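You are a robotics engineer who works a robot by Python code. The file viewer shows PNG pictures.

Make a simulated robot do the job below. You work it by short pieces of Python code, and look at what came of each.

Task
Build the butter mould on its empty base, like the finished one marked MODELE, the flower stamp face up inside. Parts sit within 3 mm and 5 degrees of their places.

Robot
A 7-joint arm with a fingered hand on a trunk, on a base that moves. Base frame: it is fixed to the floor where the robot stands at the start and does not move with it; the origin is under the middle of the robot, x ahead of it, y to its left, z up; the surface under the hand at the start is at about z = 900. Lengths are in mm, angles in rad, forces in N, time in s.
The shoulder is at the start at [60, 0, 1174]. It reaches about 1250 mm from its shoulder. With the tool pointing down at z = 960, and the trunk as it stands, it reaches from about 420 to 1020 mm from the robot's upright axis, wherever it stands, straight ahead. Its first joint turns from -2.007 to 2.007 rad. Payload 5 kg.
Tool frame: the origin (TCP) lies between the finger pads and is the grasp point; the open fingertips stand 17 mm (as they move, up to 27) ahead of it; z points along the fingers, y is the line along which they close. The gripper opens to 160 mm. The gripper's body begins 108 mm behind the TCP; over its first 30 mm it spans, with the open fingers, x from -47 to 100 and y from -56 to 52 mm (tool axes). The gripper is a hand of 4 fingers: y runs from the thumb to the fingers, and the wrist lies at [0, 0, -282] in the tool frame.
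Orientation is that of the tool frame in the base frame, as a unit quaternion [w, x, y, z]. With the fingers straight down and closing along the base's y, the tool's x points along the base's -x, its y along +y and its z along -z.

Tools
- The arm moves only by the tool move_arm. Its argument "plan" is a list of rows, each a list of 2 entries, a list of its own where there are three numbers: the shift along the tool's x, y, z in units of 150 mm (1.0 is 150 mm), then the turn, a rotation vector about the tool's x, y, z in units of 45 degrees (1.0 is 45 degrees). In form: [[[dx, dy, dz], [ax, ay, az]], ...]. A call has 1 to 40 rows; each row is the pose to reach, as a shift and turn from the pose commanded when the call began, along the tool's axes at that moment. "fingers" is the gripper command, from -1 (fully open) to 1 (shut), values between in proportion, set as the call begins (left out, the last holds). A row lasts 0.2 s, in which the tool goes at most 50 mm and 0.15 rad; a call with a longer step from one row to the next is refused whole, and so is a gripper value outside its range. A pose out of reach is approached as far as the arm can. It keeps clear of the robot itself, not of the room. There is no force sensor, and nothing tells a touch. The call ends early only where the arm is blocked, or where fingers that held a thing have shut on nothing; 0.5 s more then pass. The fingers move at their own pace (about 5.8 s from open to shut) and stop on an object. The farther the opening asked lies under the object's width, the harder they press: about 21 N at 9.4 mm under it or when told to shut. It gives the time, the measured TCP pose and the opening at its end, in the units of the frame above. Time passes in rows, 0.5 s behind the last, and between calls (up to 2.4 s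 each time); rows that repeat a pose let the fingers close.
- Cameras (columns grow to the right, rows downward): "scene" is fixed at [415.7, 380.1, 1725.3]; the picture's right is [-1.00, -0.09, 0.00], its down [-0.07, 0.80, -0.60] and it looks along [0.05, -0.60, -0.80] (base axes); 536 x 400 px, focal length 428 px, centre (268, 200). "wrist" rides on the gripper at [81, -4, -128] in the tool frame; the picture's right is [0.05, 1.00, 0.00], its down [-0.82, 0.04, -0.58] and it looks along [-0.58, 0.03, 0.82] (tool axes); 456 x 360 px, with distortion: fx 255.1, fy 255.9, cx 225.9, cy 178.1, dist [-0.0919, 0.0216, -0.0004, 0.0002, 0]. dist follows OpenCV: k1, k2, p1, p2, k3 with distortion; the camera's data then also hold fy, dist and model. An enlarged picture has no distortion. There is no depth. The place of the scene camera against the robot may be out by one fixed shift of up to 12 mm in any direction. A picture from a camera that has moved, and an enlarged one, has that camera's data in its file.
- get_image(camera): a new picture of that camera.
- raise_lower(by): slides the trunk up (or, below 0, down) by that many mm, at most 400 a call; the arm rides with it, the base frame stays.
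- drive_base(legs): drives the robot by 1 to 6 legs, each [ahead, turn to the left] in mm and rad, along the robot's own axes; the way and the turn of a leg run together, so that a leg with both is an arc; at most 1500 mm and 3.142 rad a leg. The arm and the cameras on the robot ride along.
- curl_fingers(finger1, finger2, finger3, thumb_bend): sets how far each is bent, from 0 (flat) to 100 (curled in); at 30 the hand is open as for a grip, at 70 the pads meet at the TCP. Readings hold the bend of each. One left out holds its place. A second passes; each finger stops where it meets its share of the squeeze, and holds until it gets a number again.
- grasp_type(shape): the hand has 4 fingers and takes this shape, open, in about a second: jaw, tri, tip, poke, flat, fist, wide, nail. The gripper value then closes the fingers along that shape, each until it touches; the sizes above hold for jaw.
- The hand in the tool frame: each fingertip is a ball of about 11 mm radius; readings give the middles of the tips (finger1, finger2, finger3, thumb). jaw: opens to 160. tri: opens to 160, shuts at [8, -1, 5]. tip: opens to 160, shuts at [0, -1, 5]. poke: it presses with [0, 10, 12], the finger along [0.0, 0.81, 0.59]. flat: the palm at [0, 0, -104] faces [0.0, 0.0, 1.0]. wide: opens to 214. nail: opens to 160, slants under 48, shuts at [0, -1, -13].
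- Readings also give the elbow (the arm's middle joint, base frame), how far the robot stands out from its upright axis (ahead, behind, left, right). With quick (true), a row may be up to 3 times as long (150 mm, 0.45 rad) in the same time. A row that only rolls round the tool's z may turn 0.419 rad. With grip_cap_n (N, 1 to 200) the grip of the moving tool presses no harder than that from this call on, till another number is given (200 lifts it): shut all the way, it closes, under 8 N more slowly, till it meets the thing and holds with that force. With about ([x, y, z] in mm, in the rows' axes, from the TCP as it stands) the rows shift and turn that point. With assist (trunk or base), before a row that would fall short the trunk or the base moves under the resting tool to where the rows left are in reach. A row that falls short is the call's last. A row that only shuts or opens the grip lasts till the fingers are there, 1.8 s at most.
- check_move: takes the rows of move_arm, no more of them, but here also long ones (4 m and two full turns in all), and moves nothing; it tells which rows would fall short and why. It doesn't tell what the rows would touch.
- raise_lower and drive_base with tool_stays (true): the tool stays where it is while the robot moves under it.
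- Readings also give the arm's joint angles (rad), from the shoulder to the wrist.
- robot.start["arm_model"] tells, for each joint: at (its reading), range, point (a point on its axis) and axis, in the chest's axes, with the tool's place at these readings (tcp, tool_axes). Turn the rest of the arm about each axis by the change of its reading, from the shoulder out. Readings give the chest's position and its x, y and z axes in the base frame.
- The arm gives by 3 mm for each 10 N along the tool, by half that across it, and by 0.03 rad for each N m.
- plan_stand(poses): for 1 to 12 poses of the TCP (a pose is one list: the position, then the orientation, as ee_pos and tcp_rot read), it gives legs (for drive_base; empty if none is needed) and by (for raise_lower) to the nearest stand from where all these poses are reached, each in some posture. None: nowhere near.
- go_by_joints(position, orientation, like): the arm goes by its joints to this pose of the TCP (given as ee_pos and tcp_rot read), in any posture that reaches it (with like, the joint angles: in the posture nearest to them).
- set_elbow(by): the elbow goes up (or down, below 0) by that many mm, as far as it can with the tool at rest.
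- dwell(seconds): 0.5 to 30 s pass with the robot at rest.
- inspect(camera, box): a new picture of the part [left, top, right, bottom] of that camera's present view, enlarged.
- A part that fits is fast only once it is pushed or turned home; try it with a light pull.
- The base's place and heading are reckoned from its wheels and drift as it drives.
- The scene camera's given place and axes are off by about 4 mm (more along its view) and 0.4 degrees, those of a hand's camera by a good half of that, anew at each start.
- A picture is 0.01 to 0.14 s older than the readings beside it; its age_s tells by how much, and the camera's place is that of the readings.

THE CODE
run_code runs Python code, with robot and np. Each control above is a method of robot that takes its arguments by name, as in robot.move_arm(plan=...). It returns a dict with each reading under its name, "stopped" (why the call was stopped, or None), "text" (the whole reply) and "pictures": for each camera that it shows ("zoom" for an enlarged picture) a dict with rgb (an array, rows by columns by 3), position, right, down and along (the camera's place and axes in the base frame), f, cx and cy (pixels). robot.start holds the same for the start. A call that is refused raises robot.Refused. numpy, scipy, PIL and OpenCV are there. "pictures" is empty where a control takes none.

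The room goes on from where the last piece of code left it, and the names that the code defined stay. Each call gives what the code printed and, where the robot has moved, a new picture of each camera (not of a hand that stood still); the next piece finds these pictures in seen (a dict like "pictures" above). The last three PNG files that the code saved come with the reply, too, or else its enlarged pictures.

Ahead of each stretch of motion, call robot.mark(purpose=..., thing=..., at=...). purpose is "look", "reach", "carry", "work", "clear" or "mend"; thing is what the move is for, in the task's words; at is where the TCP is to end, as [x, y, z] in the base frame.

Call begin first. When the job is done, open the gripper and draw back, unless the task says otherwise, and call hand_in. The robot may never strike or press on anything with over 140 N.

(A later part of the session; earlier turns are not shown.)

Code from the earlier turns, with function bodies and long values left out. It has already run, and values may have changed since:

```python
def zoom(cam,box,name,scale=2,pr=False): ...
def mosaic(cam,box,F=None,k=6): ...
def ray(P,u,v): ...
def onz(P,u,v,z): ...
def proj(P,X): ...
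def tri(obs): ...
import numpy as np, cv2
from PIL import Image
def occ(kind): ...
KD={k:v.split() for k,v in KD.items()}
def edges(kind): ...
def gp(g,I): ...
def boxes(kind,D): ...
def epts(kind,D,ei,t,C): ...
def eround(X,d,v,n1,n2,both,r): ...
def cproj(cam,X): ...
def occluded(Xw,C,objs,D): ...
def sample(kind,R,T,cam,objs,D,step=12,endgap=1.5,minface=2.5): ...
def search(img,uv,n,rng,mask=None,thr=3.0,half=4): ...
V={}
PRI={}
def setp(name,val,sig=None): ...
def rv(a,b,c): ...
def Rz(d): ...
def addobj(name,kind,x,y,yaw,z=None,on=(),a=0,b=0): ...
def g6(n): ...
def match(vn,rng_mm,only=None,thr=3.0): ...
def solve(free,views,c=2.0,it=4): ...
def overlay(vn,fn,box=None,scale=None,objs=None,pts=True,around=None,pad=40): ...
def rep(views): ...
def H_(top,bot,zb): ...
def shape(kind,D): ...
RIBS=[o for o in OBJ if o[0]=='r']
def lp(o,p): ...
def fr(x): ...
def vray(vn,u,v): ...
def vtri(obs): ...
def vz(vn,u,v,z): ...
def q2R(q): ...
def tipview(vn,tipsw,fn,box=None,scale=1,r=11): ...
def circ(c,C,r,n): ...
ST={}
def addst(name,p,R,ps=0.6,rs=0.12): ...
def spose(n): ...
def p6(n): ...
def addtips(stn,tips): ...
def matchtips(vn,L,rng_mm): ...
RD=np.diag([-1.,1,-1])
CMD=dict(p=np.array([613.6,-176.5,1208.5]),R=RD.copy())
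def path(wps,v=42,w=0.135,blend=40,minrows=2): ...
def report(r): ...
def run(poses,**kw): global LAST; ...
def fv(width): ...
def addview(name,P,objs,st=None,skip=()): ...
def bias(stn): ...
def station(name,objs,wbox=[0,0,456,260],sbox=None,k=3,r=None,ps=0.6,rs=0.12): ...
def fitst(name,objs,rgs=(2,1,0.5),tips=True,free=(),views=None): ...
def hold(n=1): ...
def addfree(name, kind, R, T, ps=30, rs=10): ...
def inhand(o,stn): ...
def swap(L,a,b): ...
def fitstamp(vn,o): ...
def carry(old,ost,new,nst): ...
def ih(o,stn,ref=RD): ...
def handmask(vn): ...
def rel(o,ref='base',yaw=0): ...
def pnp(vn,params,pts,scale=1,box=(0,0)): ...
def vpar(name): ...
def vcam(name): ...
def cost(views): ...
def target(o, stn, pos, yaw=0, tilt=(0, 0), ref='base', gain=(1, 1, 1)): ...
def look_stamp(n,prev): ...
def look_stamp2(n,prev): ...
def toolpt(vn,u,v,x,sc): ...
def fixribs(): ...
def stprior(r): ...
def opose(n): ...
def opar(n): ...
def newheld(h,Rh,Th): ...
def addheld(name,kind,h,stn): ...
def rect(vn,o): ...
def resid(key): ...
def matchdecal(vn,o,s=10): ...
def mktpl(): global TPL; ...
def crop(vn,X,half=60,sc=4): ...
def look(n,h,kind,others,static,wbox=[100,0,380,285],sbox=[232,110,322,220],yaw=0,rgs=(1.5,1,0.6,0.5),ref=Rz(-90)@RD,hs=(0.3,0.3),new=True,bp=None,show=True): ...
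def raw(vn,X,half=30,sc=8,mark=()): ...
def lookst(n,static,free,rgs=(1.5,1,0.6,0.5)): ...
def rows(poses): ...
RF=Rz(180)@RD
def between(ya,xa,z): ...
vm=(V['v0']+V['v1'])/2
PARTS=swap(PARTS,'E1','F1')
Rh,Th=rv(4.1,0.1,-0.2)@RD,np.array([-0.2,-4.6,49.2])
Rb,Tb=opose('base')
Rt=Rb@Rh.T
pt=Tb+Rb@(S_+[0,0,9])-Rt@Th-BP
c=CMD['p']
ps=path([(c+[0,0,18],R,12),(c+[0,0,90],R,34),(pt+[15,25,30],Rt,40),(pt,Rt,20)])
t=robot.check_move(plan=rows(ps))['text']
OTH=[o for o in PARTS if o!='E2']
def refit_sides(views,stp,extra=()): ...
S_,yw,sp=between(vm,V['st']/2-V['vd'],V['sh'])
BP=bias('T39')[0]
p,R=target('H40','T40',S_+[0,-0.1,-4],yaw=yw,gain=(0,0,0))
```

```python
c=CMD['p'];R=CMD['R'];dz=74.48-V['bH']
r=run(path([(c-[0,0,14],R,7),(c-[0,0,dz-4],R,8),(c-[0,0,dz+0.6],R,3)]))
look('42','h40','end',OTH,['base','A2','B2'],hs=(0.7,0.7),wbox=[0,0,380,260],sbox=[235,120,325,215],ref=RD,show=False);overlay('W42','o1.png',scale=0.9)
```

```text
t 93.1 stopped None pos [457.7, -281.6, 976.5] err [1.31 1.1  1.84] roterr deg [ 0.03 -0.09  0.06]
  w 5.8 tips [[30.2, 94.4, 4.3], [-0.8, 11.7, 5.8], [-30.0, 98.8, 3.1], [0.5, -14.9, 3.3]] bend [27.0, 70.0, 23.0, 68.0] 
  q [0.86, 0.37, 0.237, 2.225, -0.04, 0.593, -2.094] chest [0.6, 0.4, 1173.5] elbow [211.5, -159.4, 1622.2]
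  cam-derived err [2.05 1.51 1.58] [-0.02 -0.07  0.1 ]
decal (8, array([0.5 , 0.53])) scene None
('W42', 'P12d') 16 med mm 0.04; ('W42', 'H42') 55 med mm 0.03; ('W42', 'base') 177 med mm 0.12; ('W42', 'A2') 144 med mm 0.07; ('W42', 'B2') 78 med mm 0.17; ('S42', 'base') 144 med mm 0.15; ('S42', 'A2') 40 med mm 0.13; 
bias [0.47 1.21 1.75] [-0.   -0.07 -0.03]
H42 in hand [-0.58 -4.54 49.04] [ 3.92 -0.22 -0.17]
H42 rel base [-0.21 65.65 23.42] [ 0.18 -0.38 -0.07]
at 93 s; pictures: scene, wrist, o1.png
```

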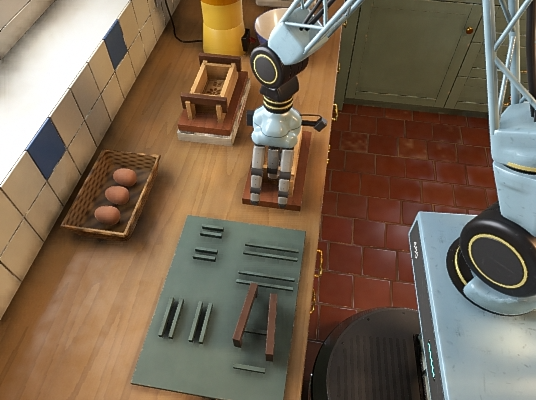

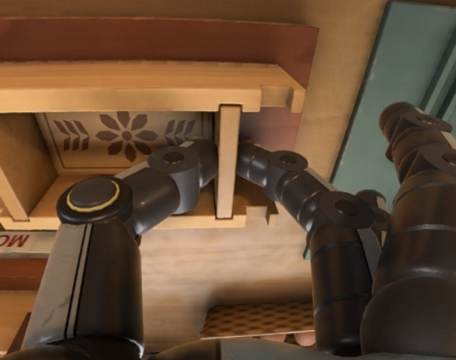

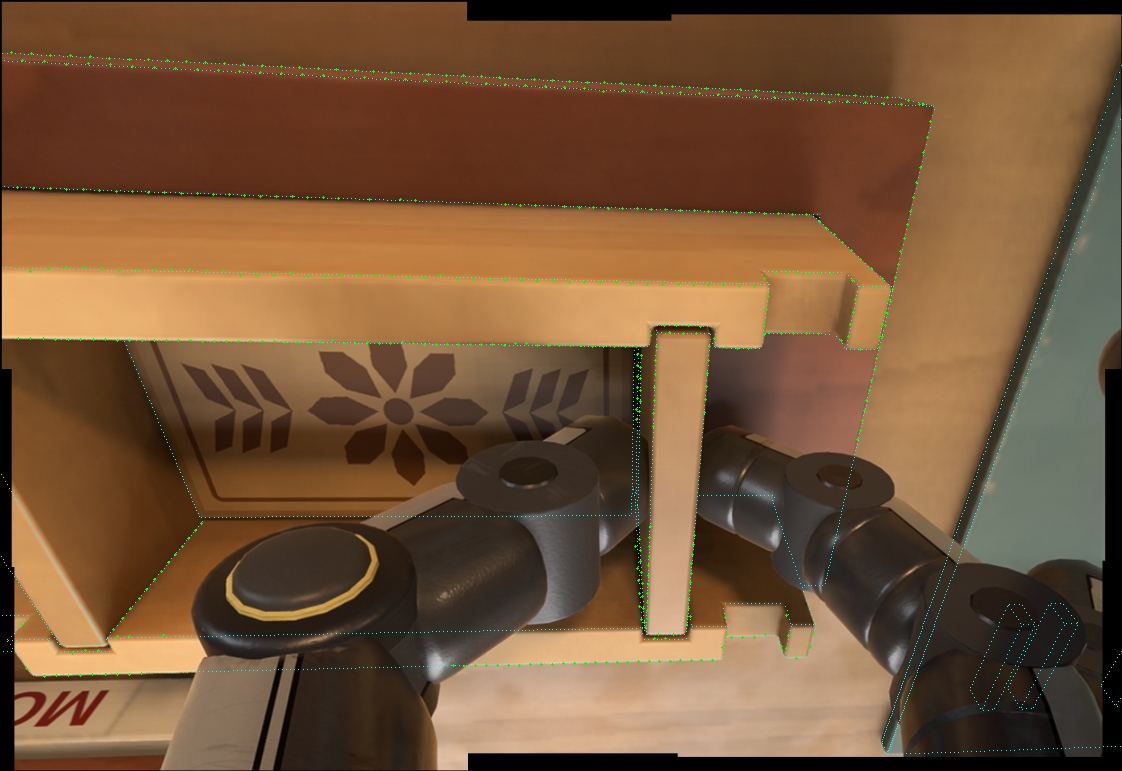

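```python
c=CMD['p'];R=CMD['R']
robot.mark(purpose='clear',thing='second end board',at=(c+[0,0,50]).round(1).tolist())
r=run(hold(1),fingers=fv(28))
r=run(path([(c+[0,0,50],R,25)]))
addfree('F2','end',Rb,Tb+Rb@[0,65.5,V['bH']],ps=0.7,rs=0.5);PARTS=swap(PARTS,'E2','F2')
RY,TY=opose('Y1');print(TY,V['Y1.c'])
Rg=RY@Rz(-180)@RD@rv(-3.5,0,0)
gY=TY+[0,0,V['yh']-4.5]-Rg@np.array([0,-1.2,4.8])
robot.mark(purpose='reach',thing='first yoke',at=gY.round(1).tolist())
c=CMD['p'];BP=np.array([1.0,0.5,1.0])
ps=path([(c+[5,60,14],Rz(-12)@R),(gY+[0,-5,72],Rg),(gY+[0,0,26]-BP,Rg,22)],w=0.14)
t=robot.check_move(plan=rows(ps+[(gY,Rg)]))['text'];print(len(ps),t);assert 'every row' in t
r=run(ps)
station('43',PARTS+RIBS,wbox=[0,0,380,260],sbox=[232,110,322,220],ps=1.0);handmask('W43');handmask('S43')
fitst('43',['Y1','Y2','mat'],rgs=(4,3,2,1,0.6),tips=False,views=['W43'])
print((np.array([opose(n)[1] for n in ST['T43']['tips']])-TY)@RY);overlay('W43','o1.png');overlay('S43','o2.png',pts=False)
```

```text
t 94.8 stopped None pos [456.6, -280.4, 976.0] err [0.21 2.3  1.34] roterr deg [ 0.03 -0.09  0.06]
  w 29.2 tips [[30.3, 121.1, -11.4], [0.3, 24.8, 5.7], [-30.2, 119.3, -9.8], [-0.5, -27.6, 3.8]] bend [4.0, 63.0, 5.0, 62.0] 
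  q [0.86, 0.37, 0.237, 2.225, -0.042, 0.592, -2.094] chest [0.7, 0.4, 1173.5] elbow [211.5, -159.4, 1622.2]
t 95.9 stopped None pos [456.8, -281.5, 1026.3] err [0.41 1.2  1.64] roterr deg [ 0.03 -0.09  0.06]
  w 29.2 tips [[29.4, 125.1, -14.6], [0.3, 24.8, 5.7], [-29.5, 125.5, -15.5], [-0.5, -27.6, 3.8]] bend [1.0, 63.0, 1.0, 62.0] 
  q [0.88, 0.283, 0.257, 2.199, -0.012, 0.703, -2.115] chest [0.7, 0.4, 1173.4] elbow [183.8, -130.5, 1645.5]
[488.22  57.31 909.56] 79.29878594848404
17 every row is in reach
fingertips at the last pose, as now bent (base frame): [[617.0, 65.0, 976.0], [514.0, 54.0, 948.0], [606.0, 6.0, 976.0], [463.0, 63.0, 947.0]]
t 99.8 stopped None pos [489.9, 58.9, 978.5] err [1.79 2.26 1.1 ] roterr deg [ 0.25 -0.02 -0.25]
  w 29.2 tips [[29.4, 125.1, -14.6], [0.3, 24.8, 5.7], [-29.5, 125.5, -15.5], [-0.5, -27.6, 3.8]] bend [1.0, 63.0, 1.0, 62.0] 
  q [0.066, 0.253, 0.23, 2.41, -0.18, 0.433, 0.506] chest [0.5, 0.8, 1173.6] elbow [227.3, -0.1, 1646.7]
  cam-derived err [1.8  1.02 2.15] [ 0.21 -0.07 -0.33]
('W43', 'Y1') 135 med mm 0.10; ('W43', 'Y2') 101 med mm 0.12; ('W43', 'mat') 26 med mm 0.45; 
st [ 0.15 -0.14  0.56 -0.17 -0.15  0.02] bias [1.43 0.76 1.78] [ 0.05 -0.21 -0.29]
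[[  29.06 -125.32   92.3 ]
 [   0.51  -26.39   65.54]
 [ -29.84 -125.37   93.13]
 [  -0.02   26.02   64.06]]
at 100 s; pictures: scene, wrist, o1.png, o2.png
```

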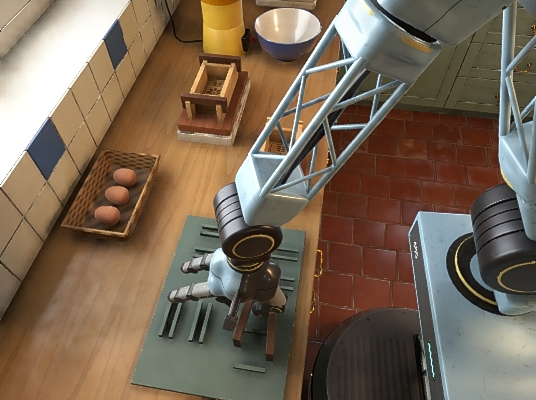

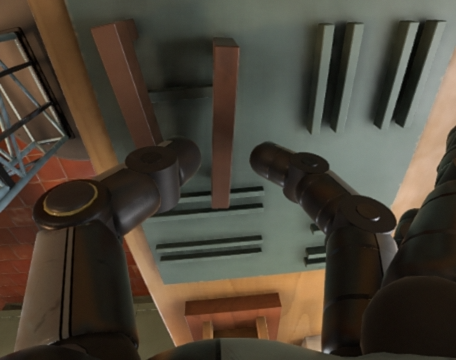

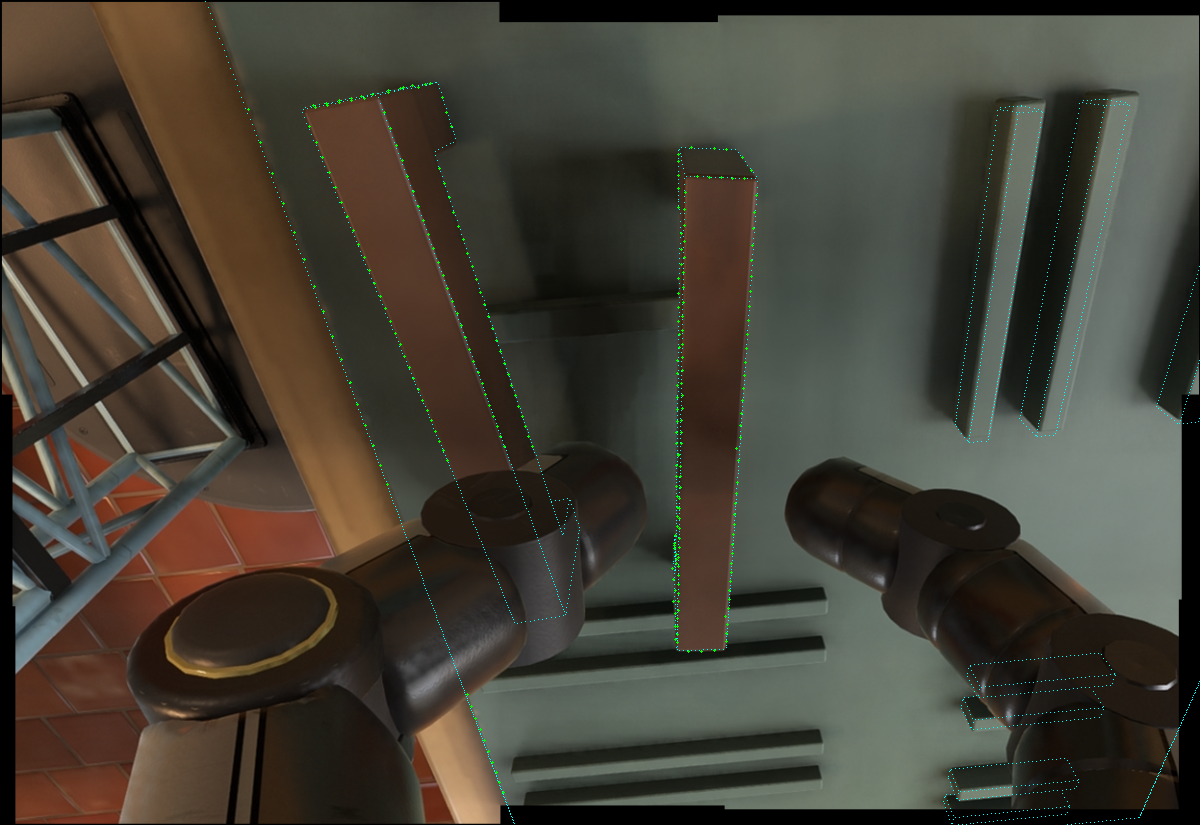

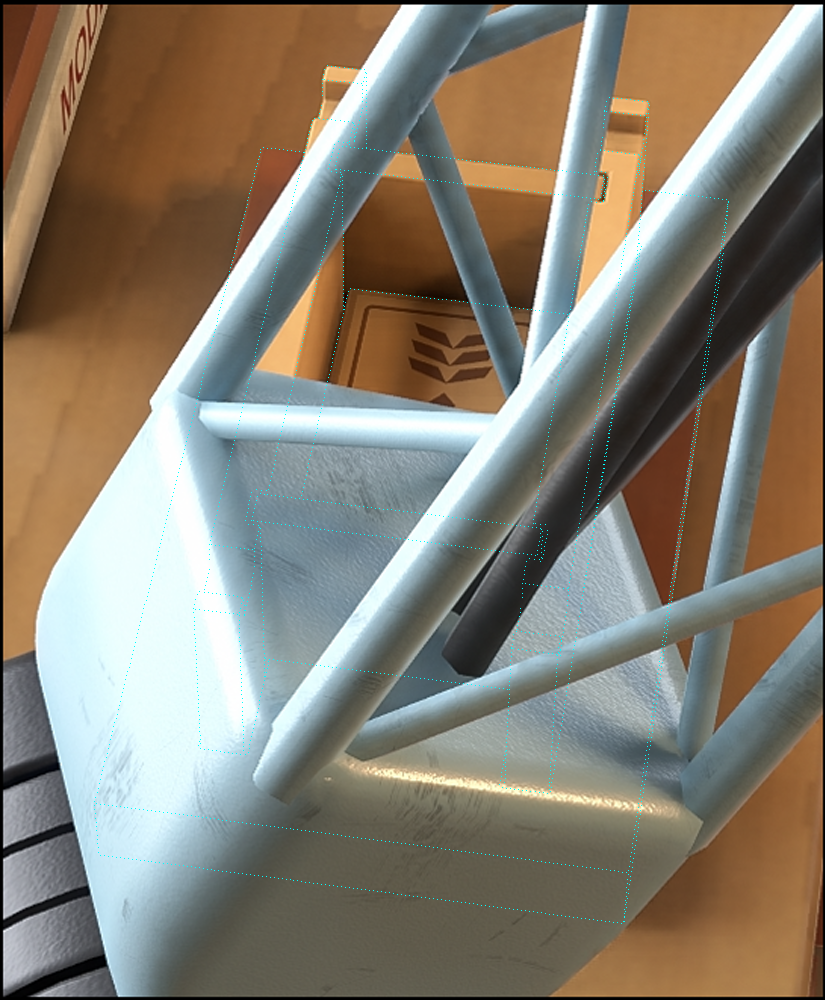

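```python
for rg in (0.6,0.5):
    solve(p6('T43')+opar('Y1')+opar('Y2')+KD['yoke'][:-1],['W43','S0']);match('W43',rg,['Y1','Y2']);match('S0',rg,['Y1','Y2'])
rep(['W43']);print({k:round(float(V[k]),2) for k in KD['yoke']},bias('T43'))
RY,TY=opose('Y1');BP=bias('T43')[0]
Rg=Rz(0.25)@RY@Rz(-180)@RD@rv(-3.5,0,0)
gY=TY+[0,0,V['yh']-4.7]-Rg@np.array([0,-1.4,4.4])
r=run(path([(gY-BP,Rg,12)]))
station('44',PARTS+RIBS,wbox=[60,0,340,260],ps=1.0);handmask('W44')
fitst('44',['Y1','Y2'],rgs=(2,1,0.6),tips=False)
tp=(np.array([opose(n)[1] for n in ST['T44']['tips']])-TY)@RY;print(tp)
assert 3.5<V['yh']-tp[[1,3],2].mean()<7
r=run(hold(1),fingers=1,grip_cap_n=12)
addfree('Y45','yoke',RY,TY)
for k,s in dict(z=0.2,x=1,y=1).items(): PRI['Y45.'+k]=(V['Y45.'+k]+(0.1 if k=='z' else 0),s)
station('45',swap(PARTS,'Y1','Y45')+RIBS,wbox=[60,0,340,260],ps=1.0);handmask('W45')
fitst('45',['Y2'],rgs=(2,1,0.6),tips=False)
fitst('45',['Y45','Y2'],rgs=(3,2,1,0.6,0.5),tips=False,free=p6('Y45'));rel('Y45','Y1')
R_,T_=opose('Y45');print((np.array([opose(n)[1] for n in ST['T45']['tips']])-T_)@R_);ih('Y45','T45',RF)
overlay('W45','o1.png',scale=0.9)
```

```text
('W43', 'mat') 26 med mm 0.55; ('W43', 'Y1') 133 med mm 0.08; ('W43', 'Y2') 103 med mm 0.07; 
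{'yl': 118.01, 'yi': 94.04, 'yt': 13.75, 'yh': 42.32, 'yb': 21.65, 'ry': 0.5} (array([1.42, 0.8 , 1.62]), array([ 0.03, -0.21, -0.27]))
t 101.3 stopped None pos [487.7, 58.0, 951.1] err [-0.18  1.74  1.07] roterr deg [0.25 0.14 0.13]
  w 29.2 tips [[29.4, 125.1, -14.6], [0.3, 24.8, 5.7], [-29.5, 125.5, -15.5], [-0.5, -27.6, 3.8]] bend [1.0, 63.0, 1.0, 62.0] 
  q [0.042, 0.311, 0.202, 2.424, -0.22, 0.363, 0.532] chest [0.7, 0.6, 1173.6] elbow [253.6, -0.4, 1638.2]
  cam-derived err [-0.39 -0.09  1.06] [ 0.18 -0.05  0.03]
('W44', 'Y1') 154 med mm 0.11; ('W44', 'Y2') 120 med mm 0.15; 
st [ 0.1  -0.56 -0.45 -0.41  0.28  0.05] bias [0.92 0.25 0.98] [-0.21  0.27  0.11]
[[  29.65 -124.62   63.03]
 [  -0.19  -25.82   37.18]
 [ -29.25 -125.33   64.22]
 [  -1.32   26.6    36.09]]
t 103.1 stopped None pos [488.1, 58.2, 951.2] err [0.22 1.94 1.17] roterr deg [0.25 0.14 0.13]
  w 12.6 tips [[29.9, 114.2, -5.6], [0.0, 13.0, 6.0], [-30.7, 113.7, -5.6], [-0.1, -18.1, 2.6]] bend [11.0, 69.0, 11.0, 66.0] 
  q [0.042, 0.311, 0.202, 2.423, -0.22, 0.363, 0.532] chest [0.7, 0.6, 1173.6] elbow [253.6, -0.4, 1638.2]
  cam-derived err [-0.5   0.01  0.96] [ 0.18 -0.04  0.03]
('W45', 'Y2') 107 med mm 0.06; 
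st [ 0.21 -0.32  0.54 -0.09 -0.16  0.  ] bias [1.08 0.54 1.97] [ 0.1  -0.15  0.06]
('W45', 'Y45') 121 med mm 0.10; ('W45', 'Y2') 106 med mm 0.09; 
st [ 0.13 -0.33  0.27 -0.13 -0.1  -0.  ] bias [1.01 0.53 1.7 ] [ 0.06 -0.09  0.05]
Y45 rel Y1 [-0.08  1.17  0.67] [-0.3   0.21  0.1 ]
[[  29.83 -115.75   53.77]
 [  -0.34  -15.48   36.25]
 [ -30.77 -115.46   53.43]
 [  -0.55   15.76   37.86]]
Y45 in hand [ 0.2  -4.53 41.3 ] [ 3.28 -0.3   0.19]
at 103 s; pictures: scene, wrist, o1.png
```

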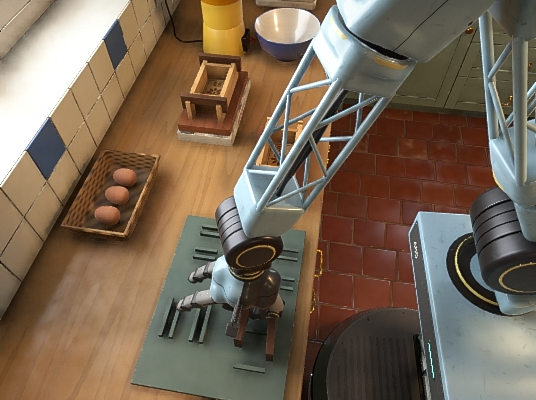

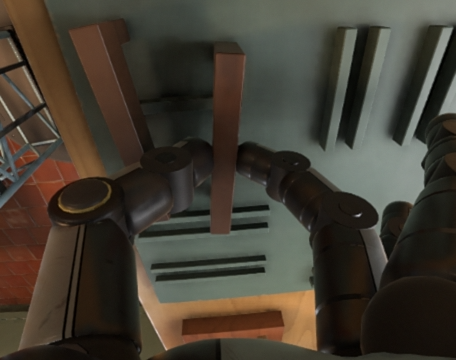

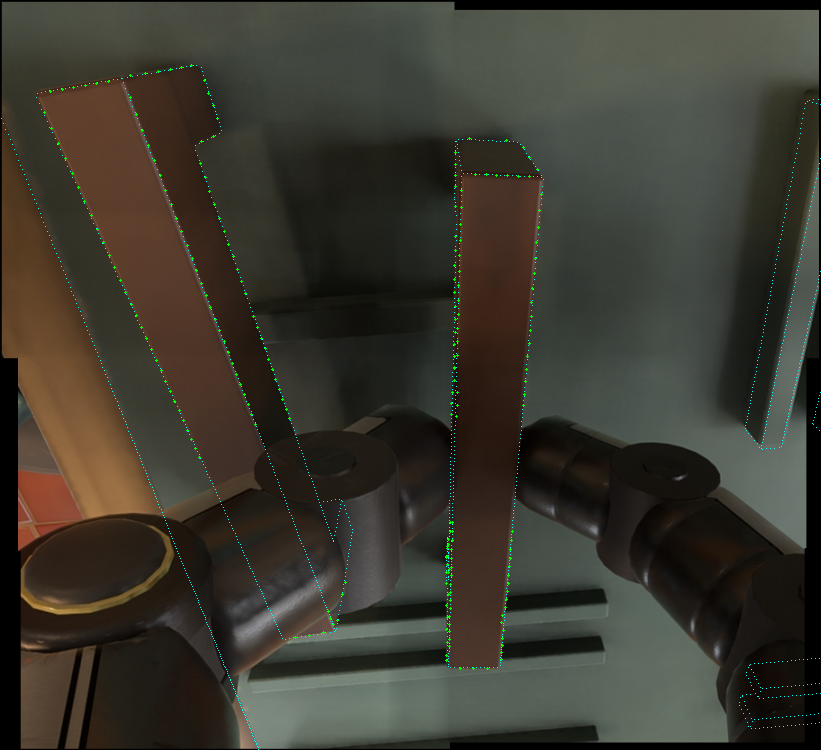

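```python
nm=(V['n0']+V['n1'])/2
S_,yw,sp=between(-nm,-V['st']/2,V['sh']);print(S_,yw,sp,between(nm,-V['st']/2,V['sh']))
Rh,Th=inhand('Y45','T45');Rh=rv(0.6,0,0)@Rh;Th=Th+[0,-0.4,0];newheld('hY',Rh,Th)
Rb,Tb=opose('base');BP=np.array([-0.1,-2.0,0.7]);Rt=Rb@Rh.T;pt=Tb+Rb@(S_+[0,0,9])-Rt@Th-BP
robot.mark(purpose='carry',thing='first yoke',at=(pt-[0,0,37]).round(1).tolist())
c=CMD['p'];R=CMD['R']
ps=path([(c+[0,0,15],R,10),(c+[0,-5,80],R,34),(pt+[5,45,28],Rt,42),(pt,Rt,20)])
t=robot.check_move(plan=rows(ps))['text'];print(len(ps),t);assert 'every row' in t
r=run(ps)
OTH=[o for o in PARTS if o!='Y1']
look('46','hY','yoke',OTH,['base','A2','B2'],hs=(2,2),rgs=(3,2,1,0.6,0.5),wbox=[0,0,380,260],sbox=[235,100,325,200],ref=RF)
```

```text
[  0.39 -88.5   78.55] 0.10574203219535858 92.5200111487639 (array([-0.07, 87.97, 78.57]), np.float64(0.1059704053026586), np.float64(92.99214436653548))
19 every row is in reach
fingertips at the last pose, as now bent (base frame): [[468.0, -551.0, 1046.0], [445.0, -449.0, 1027.0], [408.0, -546.0, 1046.0], [447.0, -418.0, 1028.0]]
t 107.4 stopped None pos [446.3, -434.2, 1031.0] err [ 0.65  2.19 -1.15] roterr deg [ 0.1  -0.08  0.13]
  w 12.0 tips [[29.7, 97.9, 4.0], [0.0, 13.0, 6.0], [-29.9, 98.1, 3.4], [-0.1, -18.1, 2.6]] bend [24.0, 69.0, 24.0, 66.0] 
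  q [0.637, 0.384, -0.223, 2.018, 0.061, 0.698, 0.756] chest [0.7, 0.4, 1173.5] elbow [237.8, -143.2, 1620.3]
  cam-derived err [ 0.6  -0.56 -0.54] [-0.03 -0.09 -0.04]
decal (23, array([-0.44,  0.66])) scene (16, array([-0.05,  0.04]))
('S46', 'P12d') 32 med mm 0.04; ('W46', 'P12d') 46 med mm 0.04; ('W46', 'H46') 127 med mm 0.11; ('W46', 'base') 193 med mm 0.09; ('W46', 'A2') 58 med mm 0.18; ('W46', 'B2') 111 med mm 0.11; ('S46', 'H46') 65 med mm 0.14; ('S46', 'base') 150 med mm 0.19; ('S46', 'A2') 104 med mm 0.13; ('S46', 'B2') 94 med mm 0.09; 
bias [ 0.44 -2.08  0.09] [ 0.16 -0.14 -0.07]
H46 in hand [ 0.39 -3.97 40.99] [ 2.39 -0.2  -0.11]
H46 rel base [  1.22 -89.35  87.33] [-1.32 -0.21  0.22]
at 107 s; pictures: scene, wrist, o1.png, o2.png
```

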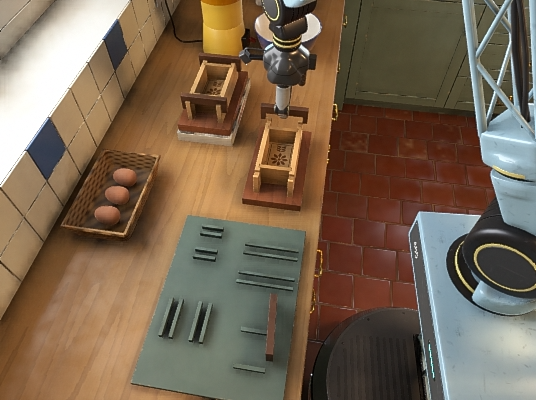

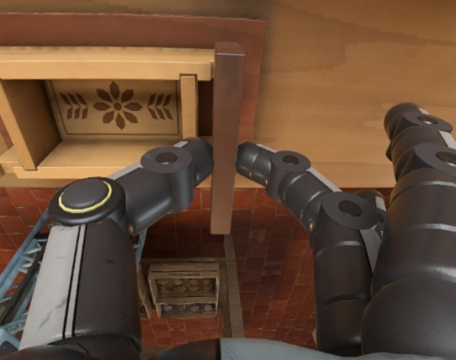

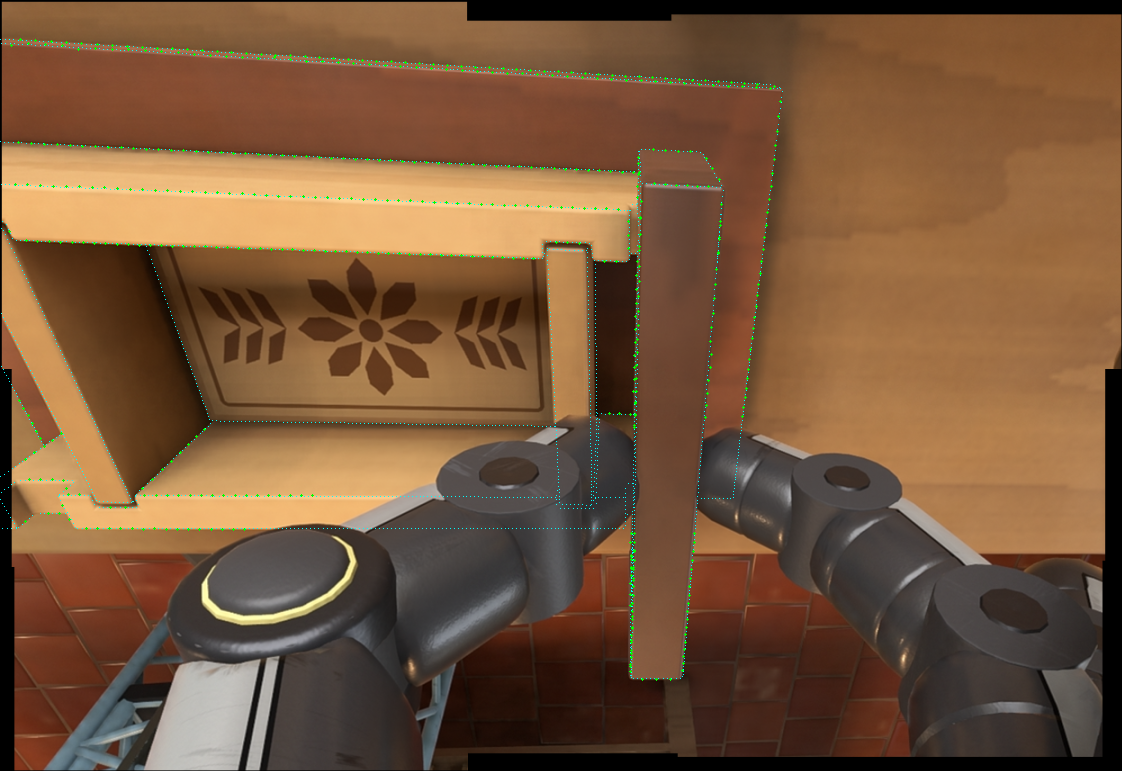

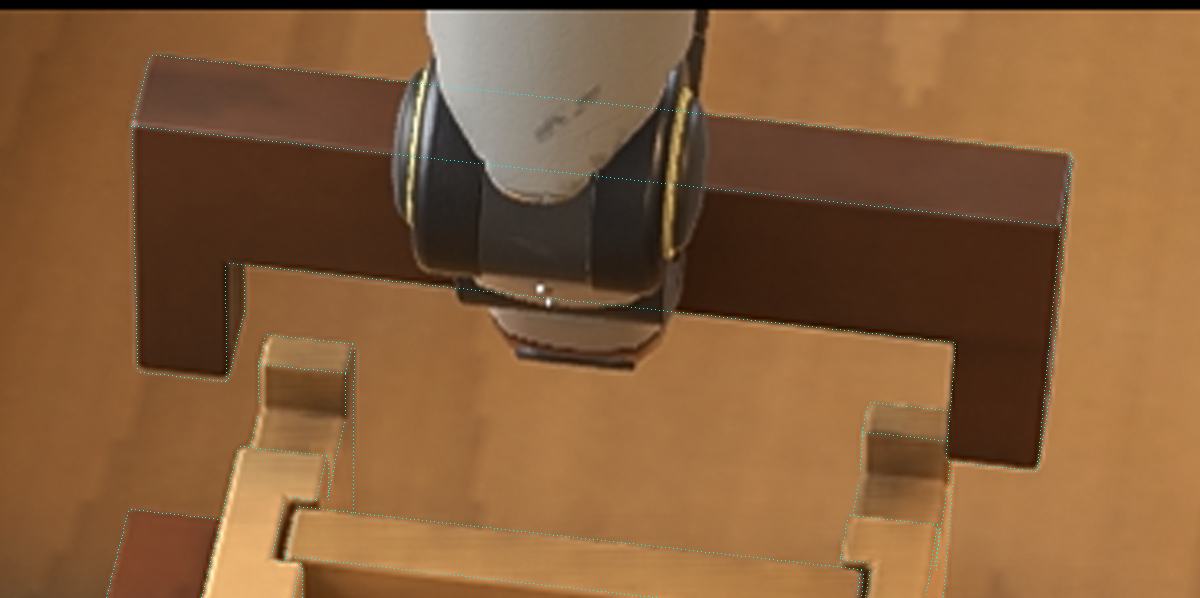

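```python
for k in KD['yoke'][:-1]: PRI[k]=(V[k],0.5)
PRI['yl']=(V['yl'],0.1)
refit_sides(['W46','S46'],p6('T46')+p6('h46')+['yi','yb','yh']);rel('H46');print({k:round(float(V[k]),2) for k in KD['yoke']})
S_,yw,sp=between(-nm,-V['st']/2,V['sh']);print(S_,yw,sp)
BP=bias('T46')[0]
p,R=target('H46','T46',S_+[0,0,1.5],yaw=yw,gain=(1,0,0))
r=run(path([(p,R,4)]))
look('47','h46','yoke',OTH,['base','A2','B2'],hs=(0.3,0.3),wbox=[0,0,380,260],sbox=[235,100,325,200],ref=RF,show=False)
overlay('S47','o1.png',around=['H47'],pts=False)
```

```text
A2 rel base [-40.26  -0.33  16.75] [ 0.02 -0.01  0.22]
B2 rel base [40.42 -0.13 17.  ] [-0.01 -0.03  0.06]
H46 rel base [  1.2  -89.31  87.81] [-1.28 -0.33  0.25]
{'yl': 118.01, 'yi': 93.63, 'yt': 13.75, 'yh': 41.83, 'yb': 21.65, 'ry': 0.5}
[  0.27 -88.48  78.63] 0.1621407154810781 92.49656304659251
t 108.5 stopped None pos [444.3, -437.2, 1023.6] err [-0.42 -0.81 -0.82] roterr deg [0.21 0.2  0.13]
  w 12.0 tips [[29.7, 97.9, 4.0], [0.0, 13.0, 6.0], [-29.9, 98.1, 3.4], [-0.1, -18.1, 2.6]] bend [24.0, 69.0, 24.0, 66.0] 
  q [0.654, 0.401, -0.213, 2.011, 0.082, 0.707, 0.731] chest [0.6, 0.3, 1173.5] elbow [238.0, -149.7, 1617.6]
  cam-derived err [0.43 0.92 0.62] [ 0.22  0.19 -0.08]
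decal (23, array([0.67, 0.98])) scene (16, array([-0.05,  0.04]))
('S47', 'P12d') 32 med mm 0.04; ('W47', 'P12d') 46 med mm 0.04; ('W47', 'H47') 124 med mm 0.13; ('W47', 'base') 189 med mm 0.12; ('W47', 'A2') 56 med mm 0.14; ('W47', 'B2') 111 med mm 0.11; ('S47', 'H47') 65 med mm 0.10; ('S47', 'base') 150 med mm 0.19; ('S47', 'A2') 107 med mm 0.07; ('S47', 'B2') 95 med mm 0.08; 
bias [-0.88 -2.23 -0.06] [ 0.21  0.01 -0.07]
H47 in hand [ 0.47 -3.95 40.43] [ 2.32 -0.14 -0.19]
H47 rel base [ -1.06 -88.73  80.06] [-0.07 -0.13  0.31]
at 108 s; pictures: scene, wrist, o1.png
```

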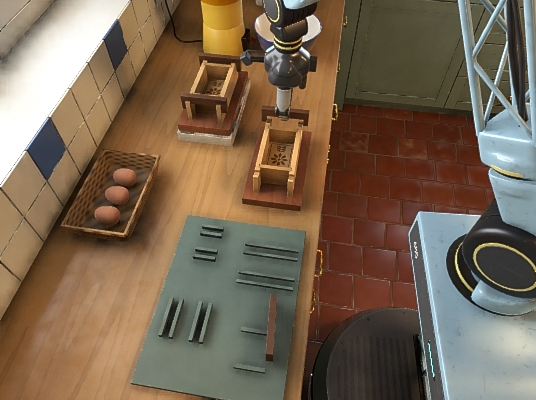

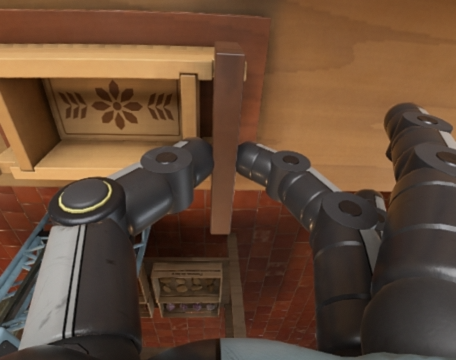

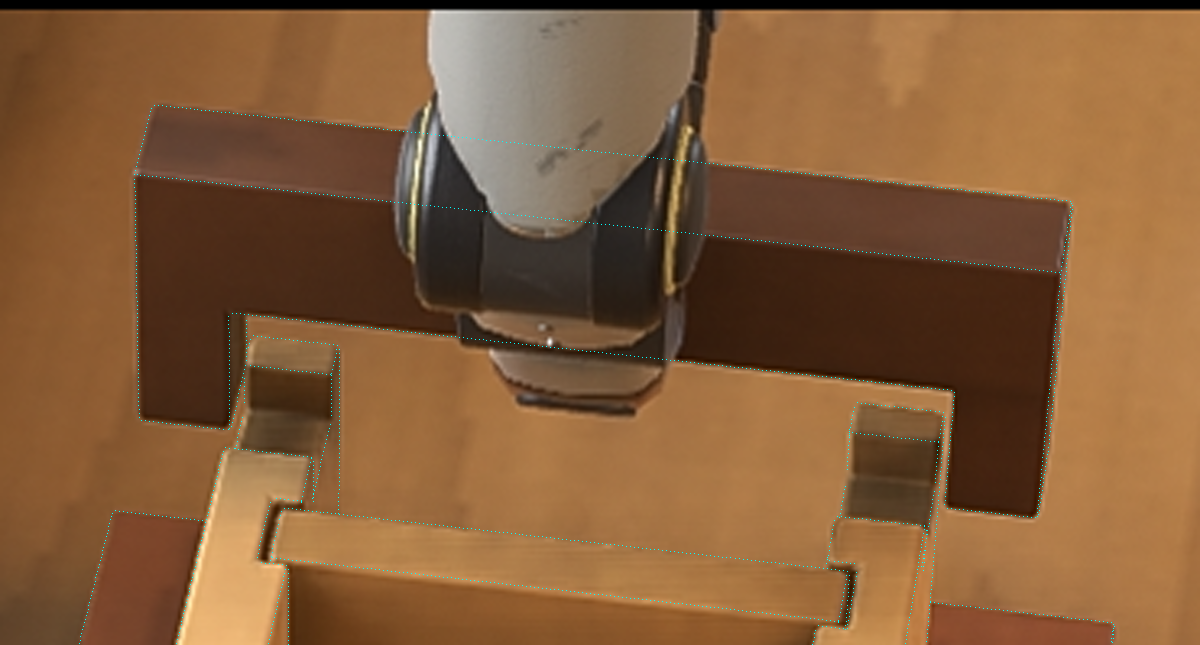

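```python
p,R=target('H47','T47',S_+[-0.3,0,-3.5],yaw=yw,gain=(0,0,0));BP=np.array([-0.4,-2.2,0])
r=run([(p+[0,0,4.5],R),(p+[0,0,2.2],R),(p,R)])
look('48','h47','yoke',OTH,['base','A2','B2'],hs=(0.3,0.3),wbox=[0,0,380,260],sbox=[235,100,325,200],ref=RF,show=False)
overlay('S48','o1.png',around=['H48'],pts=False)
```

```text
t 109.4 stopped None pos [446.5, -435.7, 1019.4] err [ 0.74  0.52 -0.09] roterr deg [0.21 0.2  0.13]
  w 12.0 tips [[29.7, 97.9, 4.0], [0.0, 13.0, 6.0], [-29.9, 98.1, 3.4], [-0.1, -18.1, 2.6]] bend [24.0, 69.0, 24.0, 66.0] 
  q [0.653, 0.408, -0.213, 2.014, 0.084, 0.698, 0.731] chest [0.8, 0.4, 1173.5] elbow [242.5, -150.6, 1616.5]
  cam-derived err [0.52 1.72 0.06] [ 0.22  0.11 -0.05]
decal (22, array([0.34, 0.27])) scene (16, array([-0.05,  0.04]))
('S48', 'P12d') 32 med mm 0.04; ('W48', 'P12d') 44 med mm 0.04; ('W48', 'H48') 126 med mm 0.12; ('W48', 'base') 187 med mm 0.11; ('W48', 'A2') 55 med mm 0.16; ('W48', 'B2') 111 med mm 0.13; ('S48', 'H48') 65 med mm 0.13; ('S48', 'base') 150 med mm 0.19; ('S48', 'A2') 100 med mm 0.07; ('S48', 'B2') 92 med mm 0.08; 
bias [-0.52 -1.46  0.04] [ 0.28  0.01 -0.02]
H48 in hand [ 0.47 -3.92 40.35] [ 2.36 -0.15 -0.19]
H48 rel base [  0.27 -87.66  75.31] [ 0.05 -0.11  0.35]
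at 109 s; pictures: scene, wrist, o1.png
```

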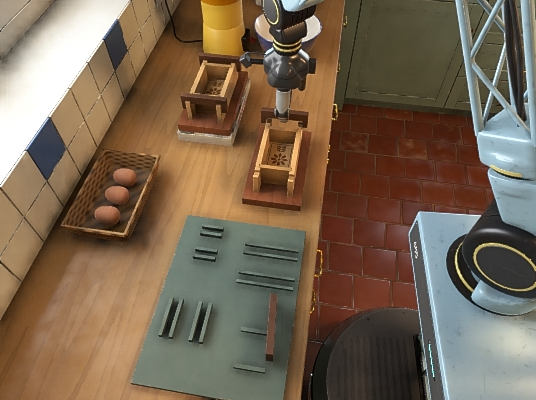

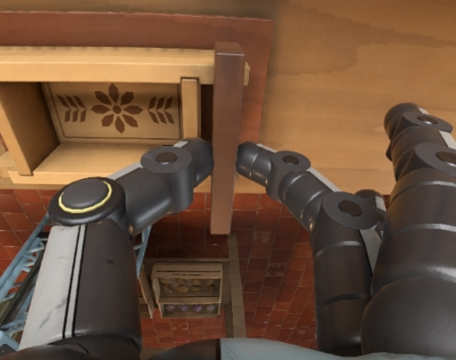

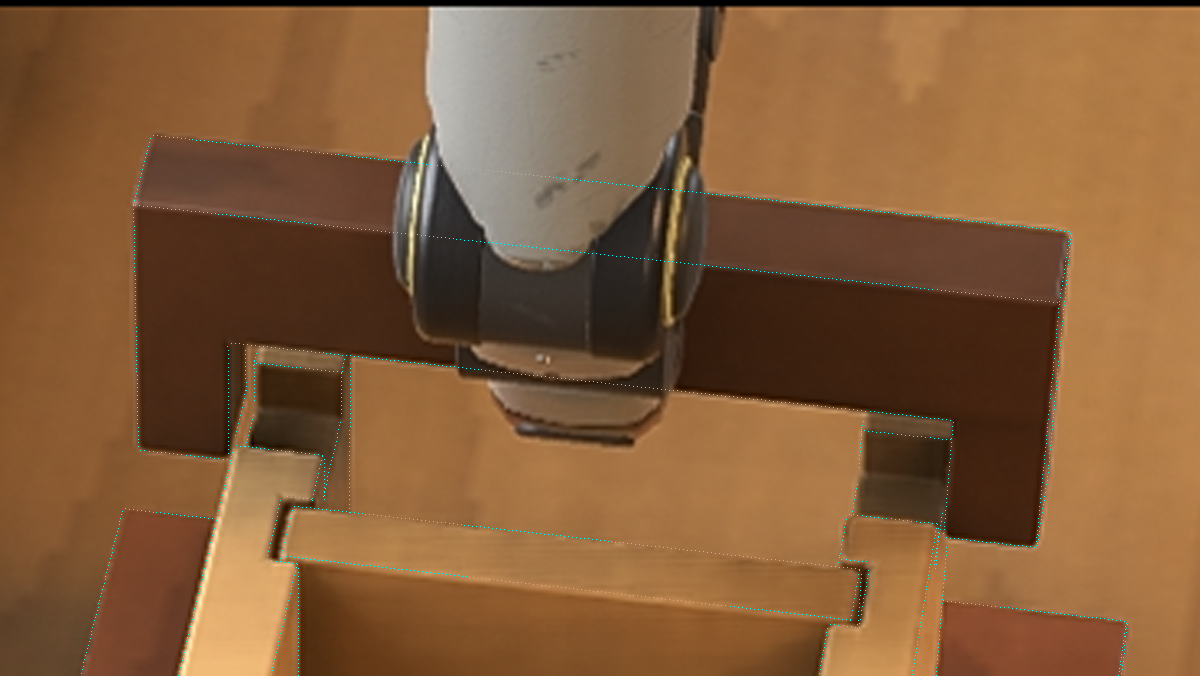

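```python
c=CMD['p'];R=CMD['R'];BP=np.array([-0.4,-1.6,0])
r=run([(c+Rb@[0,-0.1,-3],R),(c+Rb@[0,-0.2,-6],R),(c+Rb@[0,-0.5,-10],R),(c+Rb@[0,-0.7,-13],R),(c+Rb@[0,-0.7,-14.8],R)])
look('49','h48','yoke',OTH,['base','A2','B2'],hs=(1,1),wbox=[0,0,380,260],sbox=[235,100,325,200],ref=RF,show=False)
overlay('S49','o1.png',around=['H49'],pts=False);overlay('W49','o2.png',box=[500,100,950,400],pts=False)
```

```text
t 110.5 stopped None pos [445.9, -436.3, 1004.9] err [0.19 0.62 0.21] roterr deg [0.21 0.2  0.13]
  w 12.0 tips [[29.7, 97.9, 4.0], [0.0, 13.0, 6.0], [-29.9, 98.1, 3.4], [-0.1, -18.1, 2.6]] bend [24.0, 69.0, 24.0, 66.0] 
  q [0.658, 0.429, -0.209, 2.019, 0.093, 0.672, 0.726] chest [0.8, 0.3, 1173.5] elbow [249.0, -158.5, 1610.3]
  cam-derived err [ 0.97  0.99 -0.1 ] [ 0.19  0.23 -0.07]
decal (22, array([0.27, 0.24])) scene (16, array([-0.05,  0.04]))
('S49', 'P12d') 32 med mm 0.04; ('W49', 'P12d') 44 med mm 0.02; ('W49', 'H49') 123 med mm 0.15; ('W49', 'base') 171 med mm 0.11; ('W49', 'A2') 55 med mm 0.20; ('W49', 'B2') 114 med mm 0.12; ('S49', 'H49') 63 med mm 0.13; ('S49', 'base') 146 med mm 0.20; ('S49', 'A2') 94 med mm 0.07; ('S49', 'B2') 87 med mm 0.08; 
bias [-0.21 -1.51  0.61] [ 0.32  0.04 -0.01]
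H49 in hand [ 0.49 -3.71 40.59] [ 1.85 -0.06 -0.38]
H49 rel base [  0.57 -88.58  60.84] [-0.43 -0.16  0.56]
at 111 s; pictures: scene, wrist, o1.png, o2.png
```

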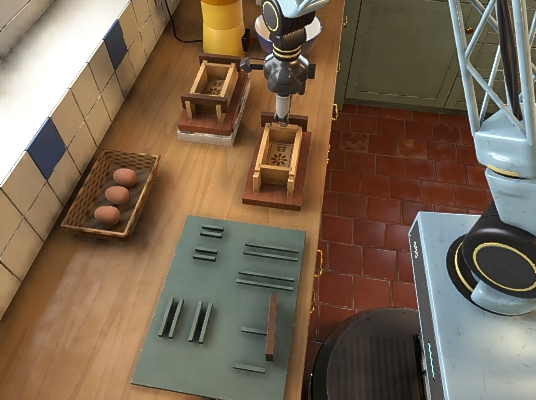

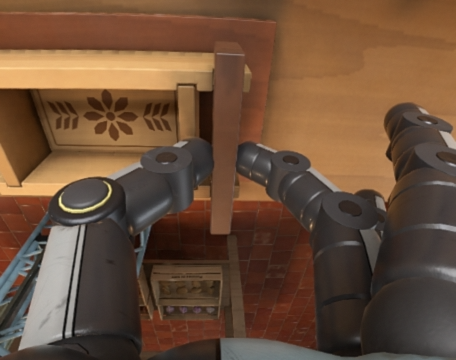

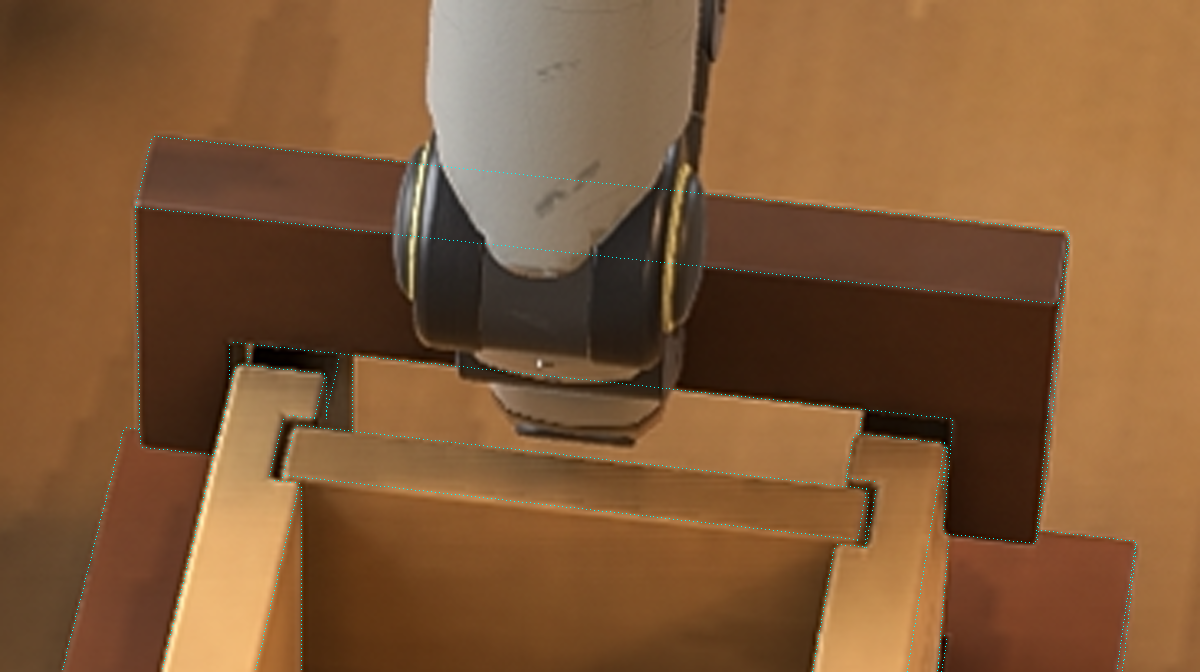

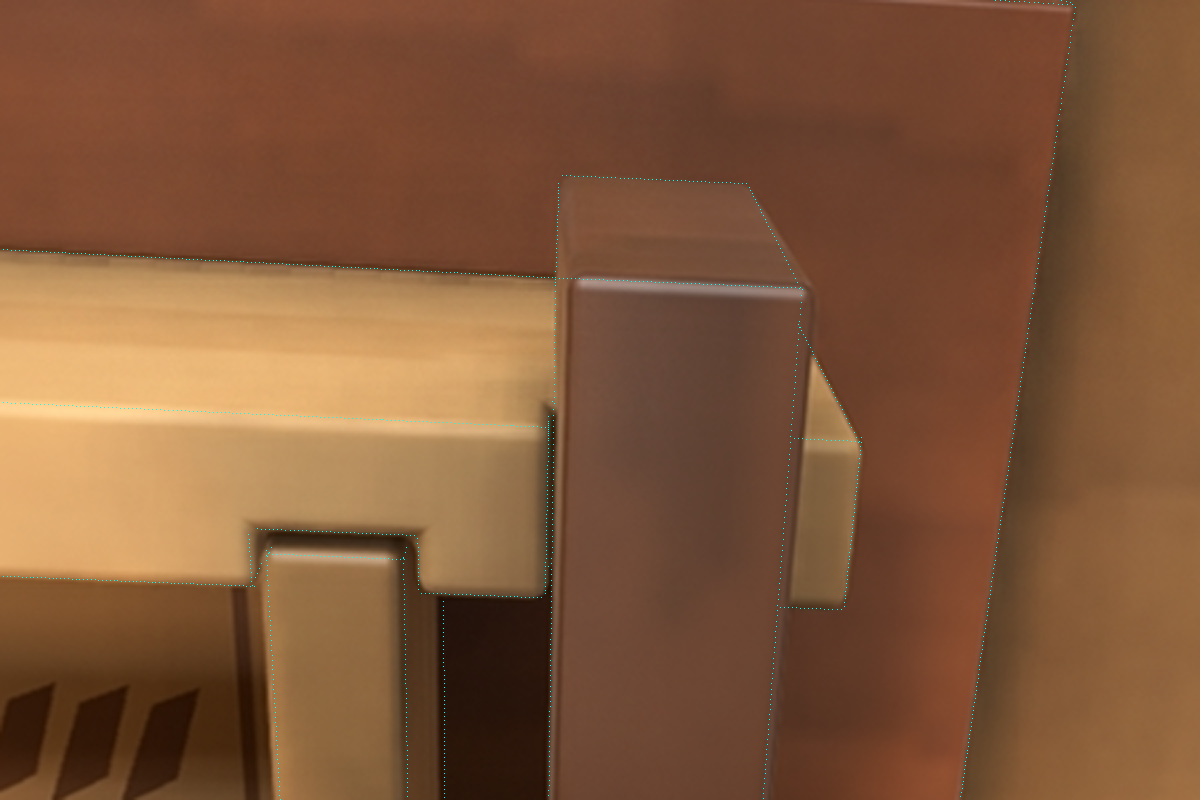

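```python
V['ry']=0.8;V['yt']=14.0;V['yl']=118.1;V['yh']=42.0;V['yb']=21.9
s=g6('h48');newheld('hY',rv(3.2,-0.15,0.1)@RF,np.array([0.47,-4.3,40.5]))
look('49','hY','yoke',OTH,['base','A2','B2'],hs=(1,1),rgs=(0.5,0.4,0.3,0.3),ref=RF,show=False,new=False)
Image.fromarray(np.hstack([crop('W49',lp('H49',[52,0,35]),75,4),crop('W49',lp('H49',[-50,0,42]),50,6)])).save('o1.png')
```

```text
decal (22, array([ 0.02, -0.01])) scene (16, array([-0.05,  0.04]))
('S49', 'P12d') 32 med mm 0.04; ('W49', 'P12d') 44 med mm 0.02; ('W49', 'H49') 122 med mm 0.11; ('W49', 'base') 171 med mm 0.09; ('W49', 'A2') 55 med mm 0.21; ('W49', 'B2') 114 med mm 0.12; ('S49', 'H49') 63 med mm 0.23; ('S49', 'base') 146 med mm 0.20; ('S49', 'A2') 94 med mm 0.07; ('S49', 'B2') 87 med mm 0.08; 
bias [-0.15 -1.5   0.68] [ 0.3   0.08 -0.  ]
H49 in hand [ 0.4  -4.29 40.5 ] [ 2.69 -0.36  0.27]
H49 rel base [  0.52 -88.    60.98] [ 0.38  0.16 -0.08]
at 111 s; pictures: t.png, o1.png
```

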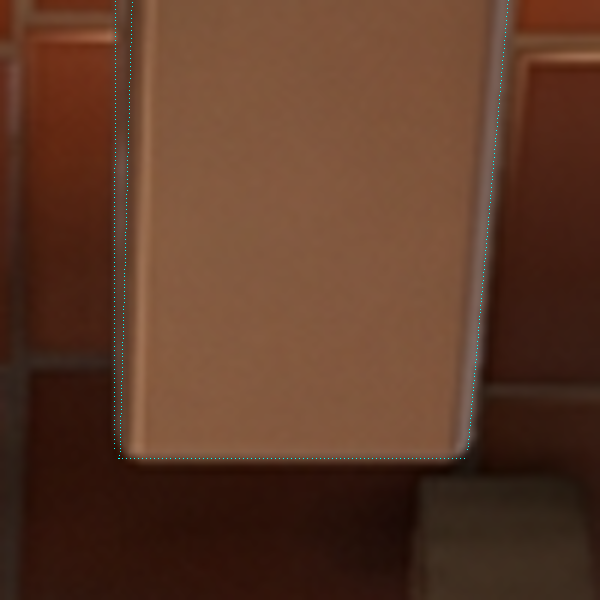

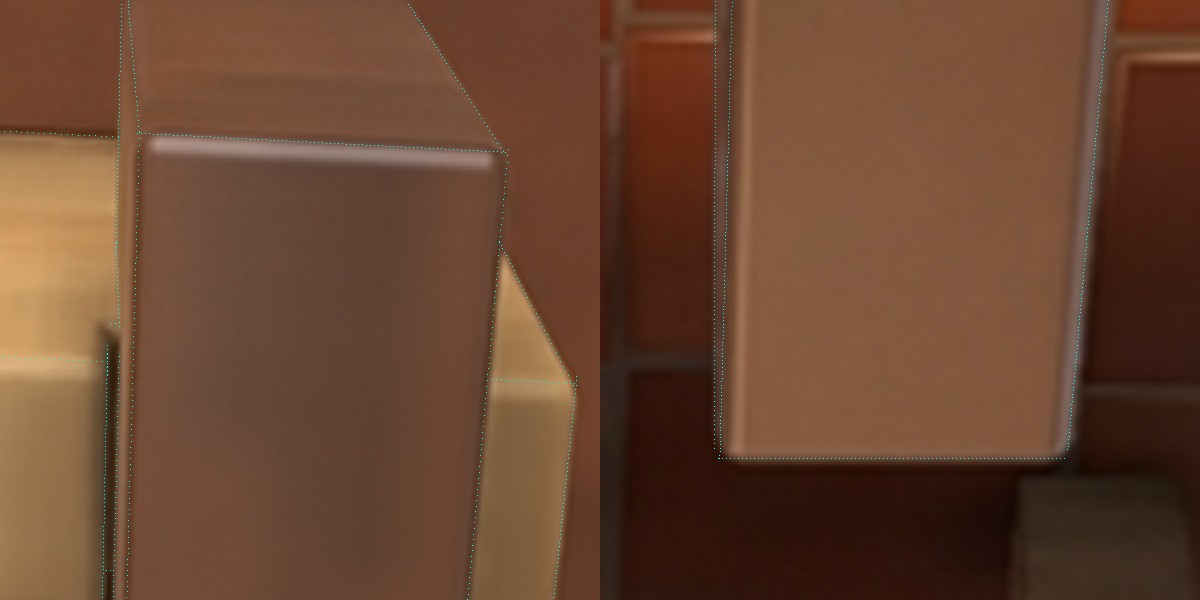

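```python
c=CMD['p'];R=CMD['R']
r=run([(c+Rb@[-0.1,-0.2,-1.5],R),(c+Rb@[-0.1,-0.2,-3.3],R),(c+Rb@[-0.1,-0.2,-5.2],R)])
look('50','h49','yoke',OTH,['base','A2','B2'],hs=(1,1),rgs=(0.8,0.4,0.3),wbox=[0,0,380,260],sbox=[235,100,325,200],ref=RF,show=False)
overlay('S50','o1.png',around=['H50'],pts=False)
```

```text
t 111.6 stopped None pos [446.5, -435.3, 1000.6] err [0.91 1.81 1.11] roterr deg [0.21 0.2  0.13]
  w 11.9 tips [[29.7, 97.9, 4.0], [0.0, 13.0, 6.0], [-29.9, 98.1, 3.4], [-0.1, -18.1, 2.6]] bend [24.0, 69.0, 24.0, 66.0] 
  q [0.66, 0.435, -0.208, 2.023, 0.096, 0.663, 0.723] chest [0.6, 0.4, 1173.6] elbow [249.6, -157.5, 1605.9]
  cam-derived err [0.75 2.13 2.43] [ 0.25  0.08 -0.02]
decal (22, array([0.3 , 0.23])) scene (16, array([-0.05,  0.04]))
('S50', 'P12d') 32 med mm 0.04; ('W50', 'P12d') 44 med mm 0.02; ('W50', 'H50') 121 med mm 0.09; ('W50', 'base') 172 med mm 0.09; ('W50', 'A2') 56 med mm 0.18; ('W50', 'B2') 112 med mm 0.12; ('S50', 'H50') 56 med mm 0.21; ('S50', 'base') 146 med mm 0.19; ('S50', 'A2') 93 med mm 0.07; ('S50', 'B2') 85 med mm 0.07; 
bias [-0.06 -1.1   1.53] [ 0.3   0.01 -0.03]
H50 in hand [ 0.42 -4.2  40.3 ] [ 2.84 -0.34  0.2 ]
H50 rel base [  0.54 -87.87  56.84] [ 0.54  0.07 -0.04]
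at 112 s; pictures: scene, wrist, o1.png
```

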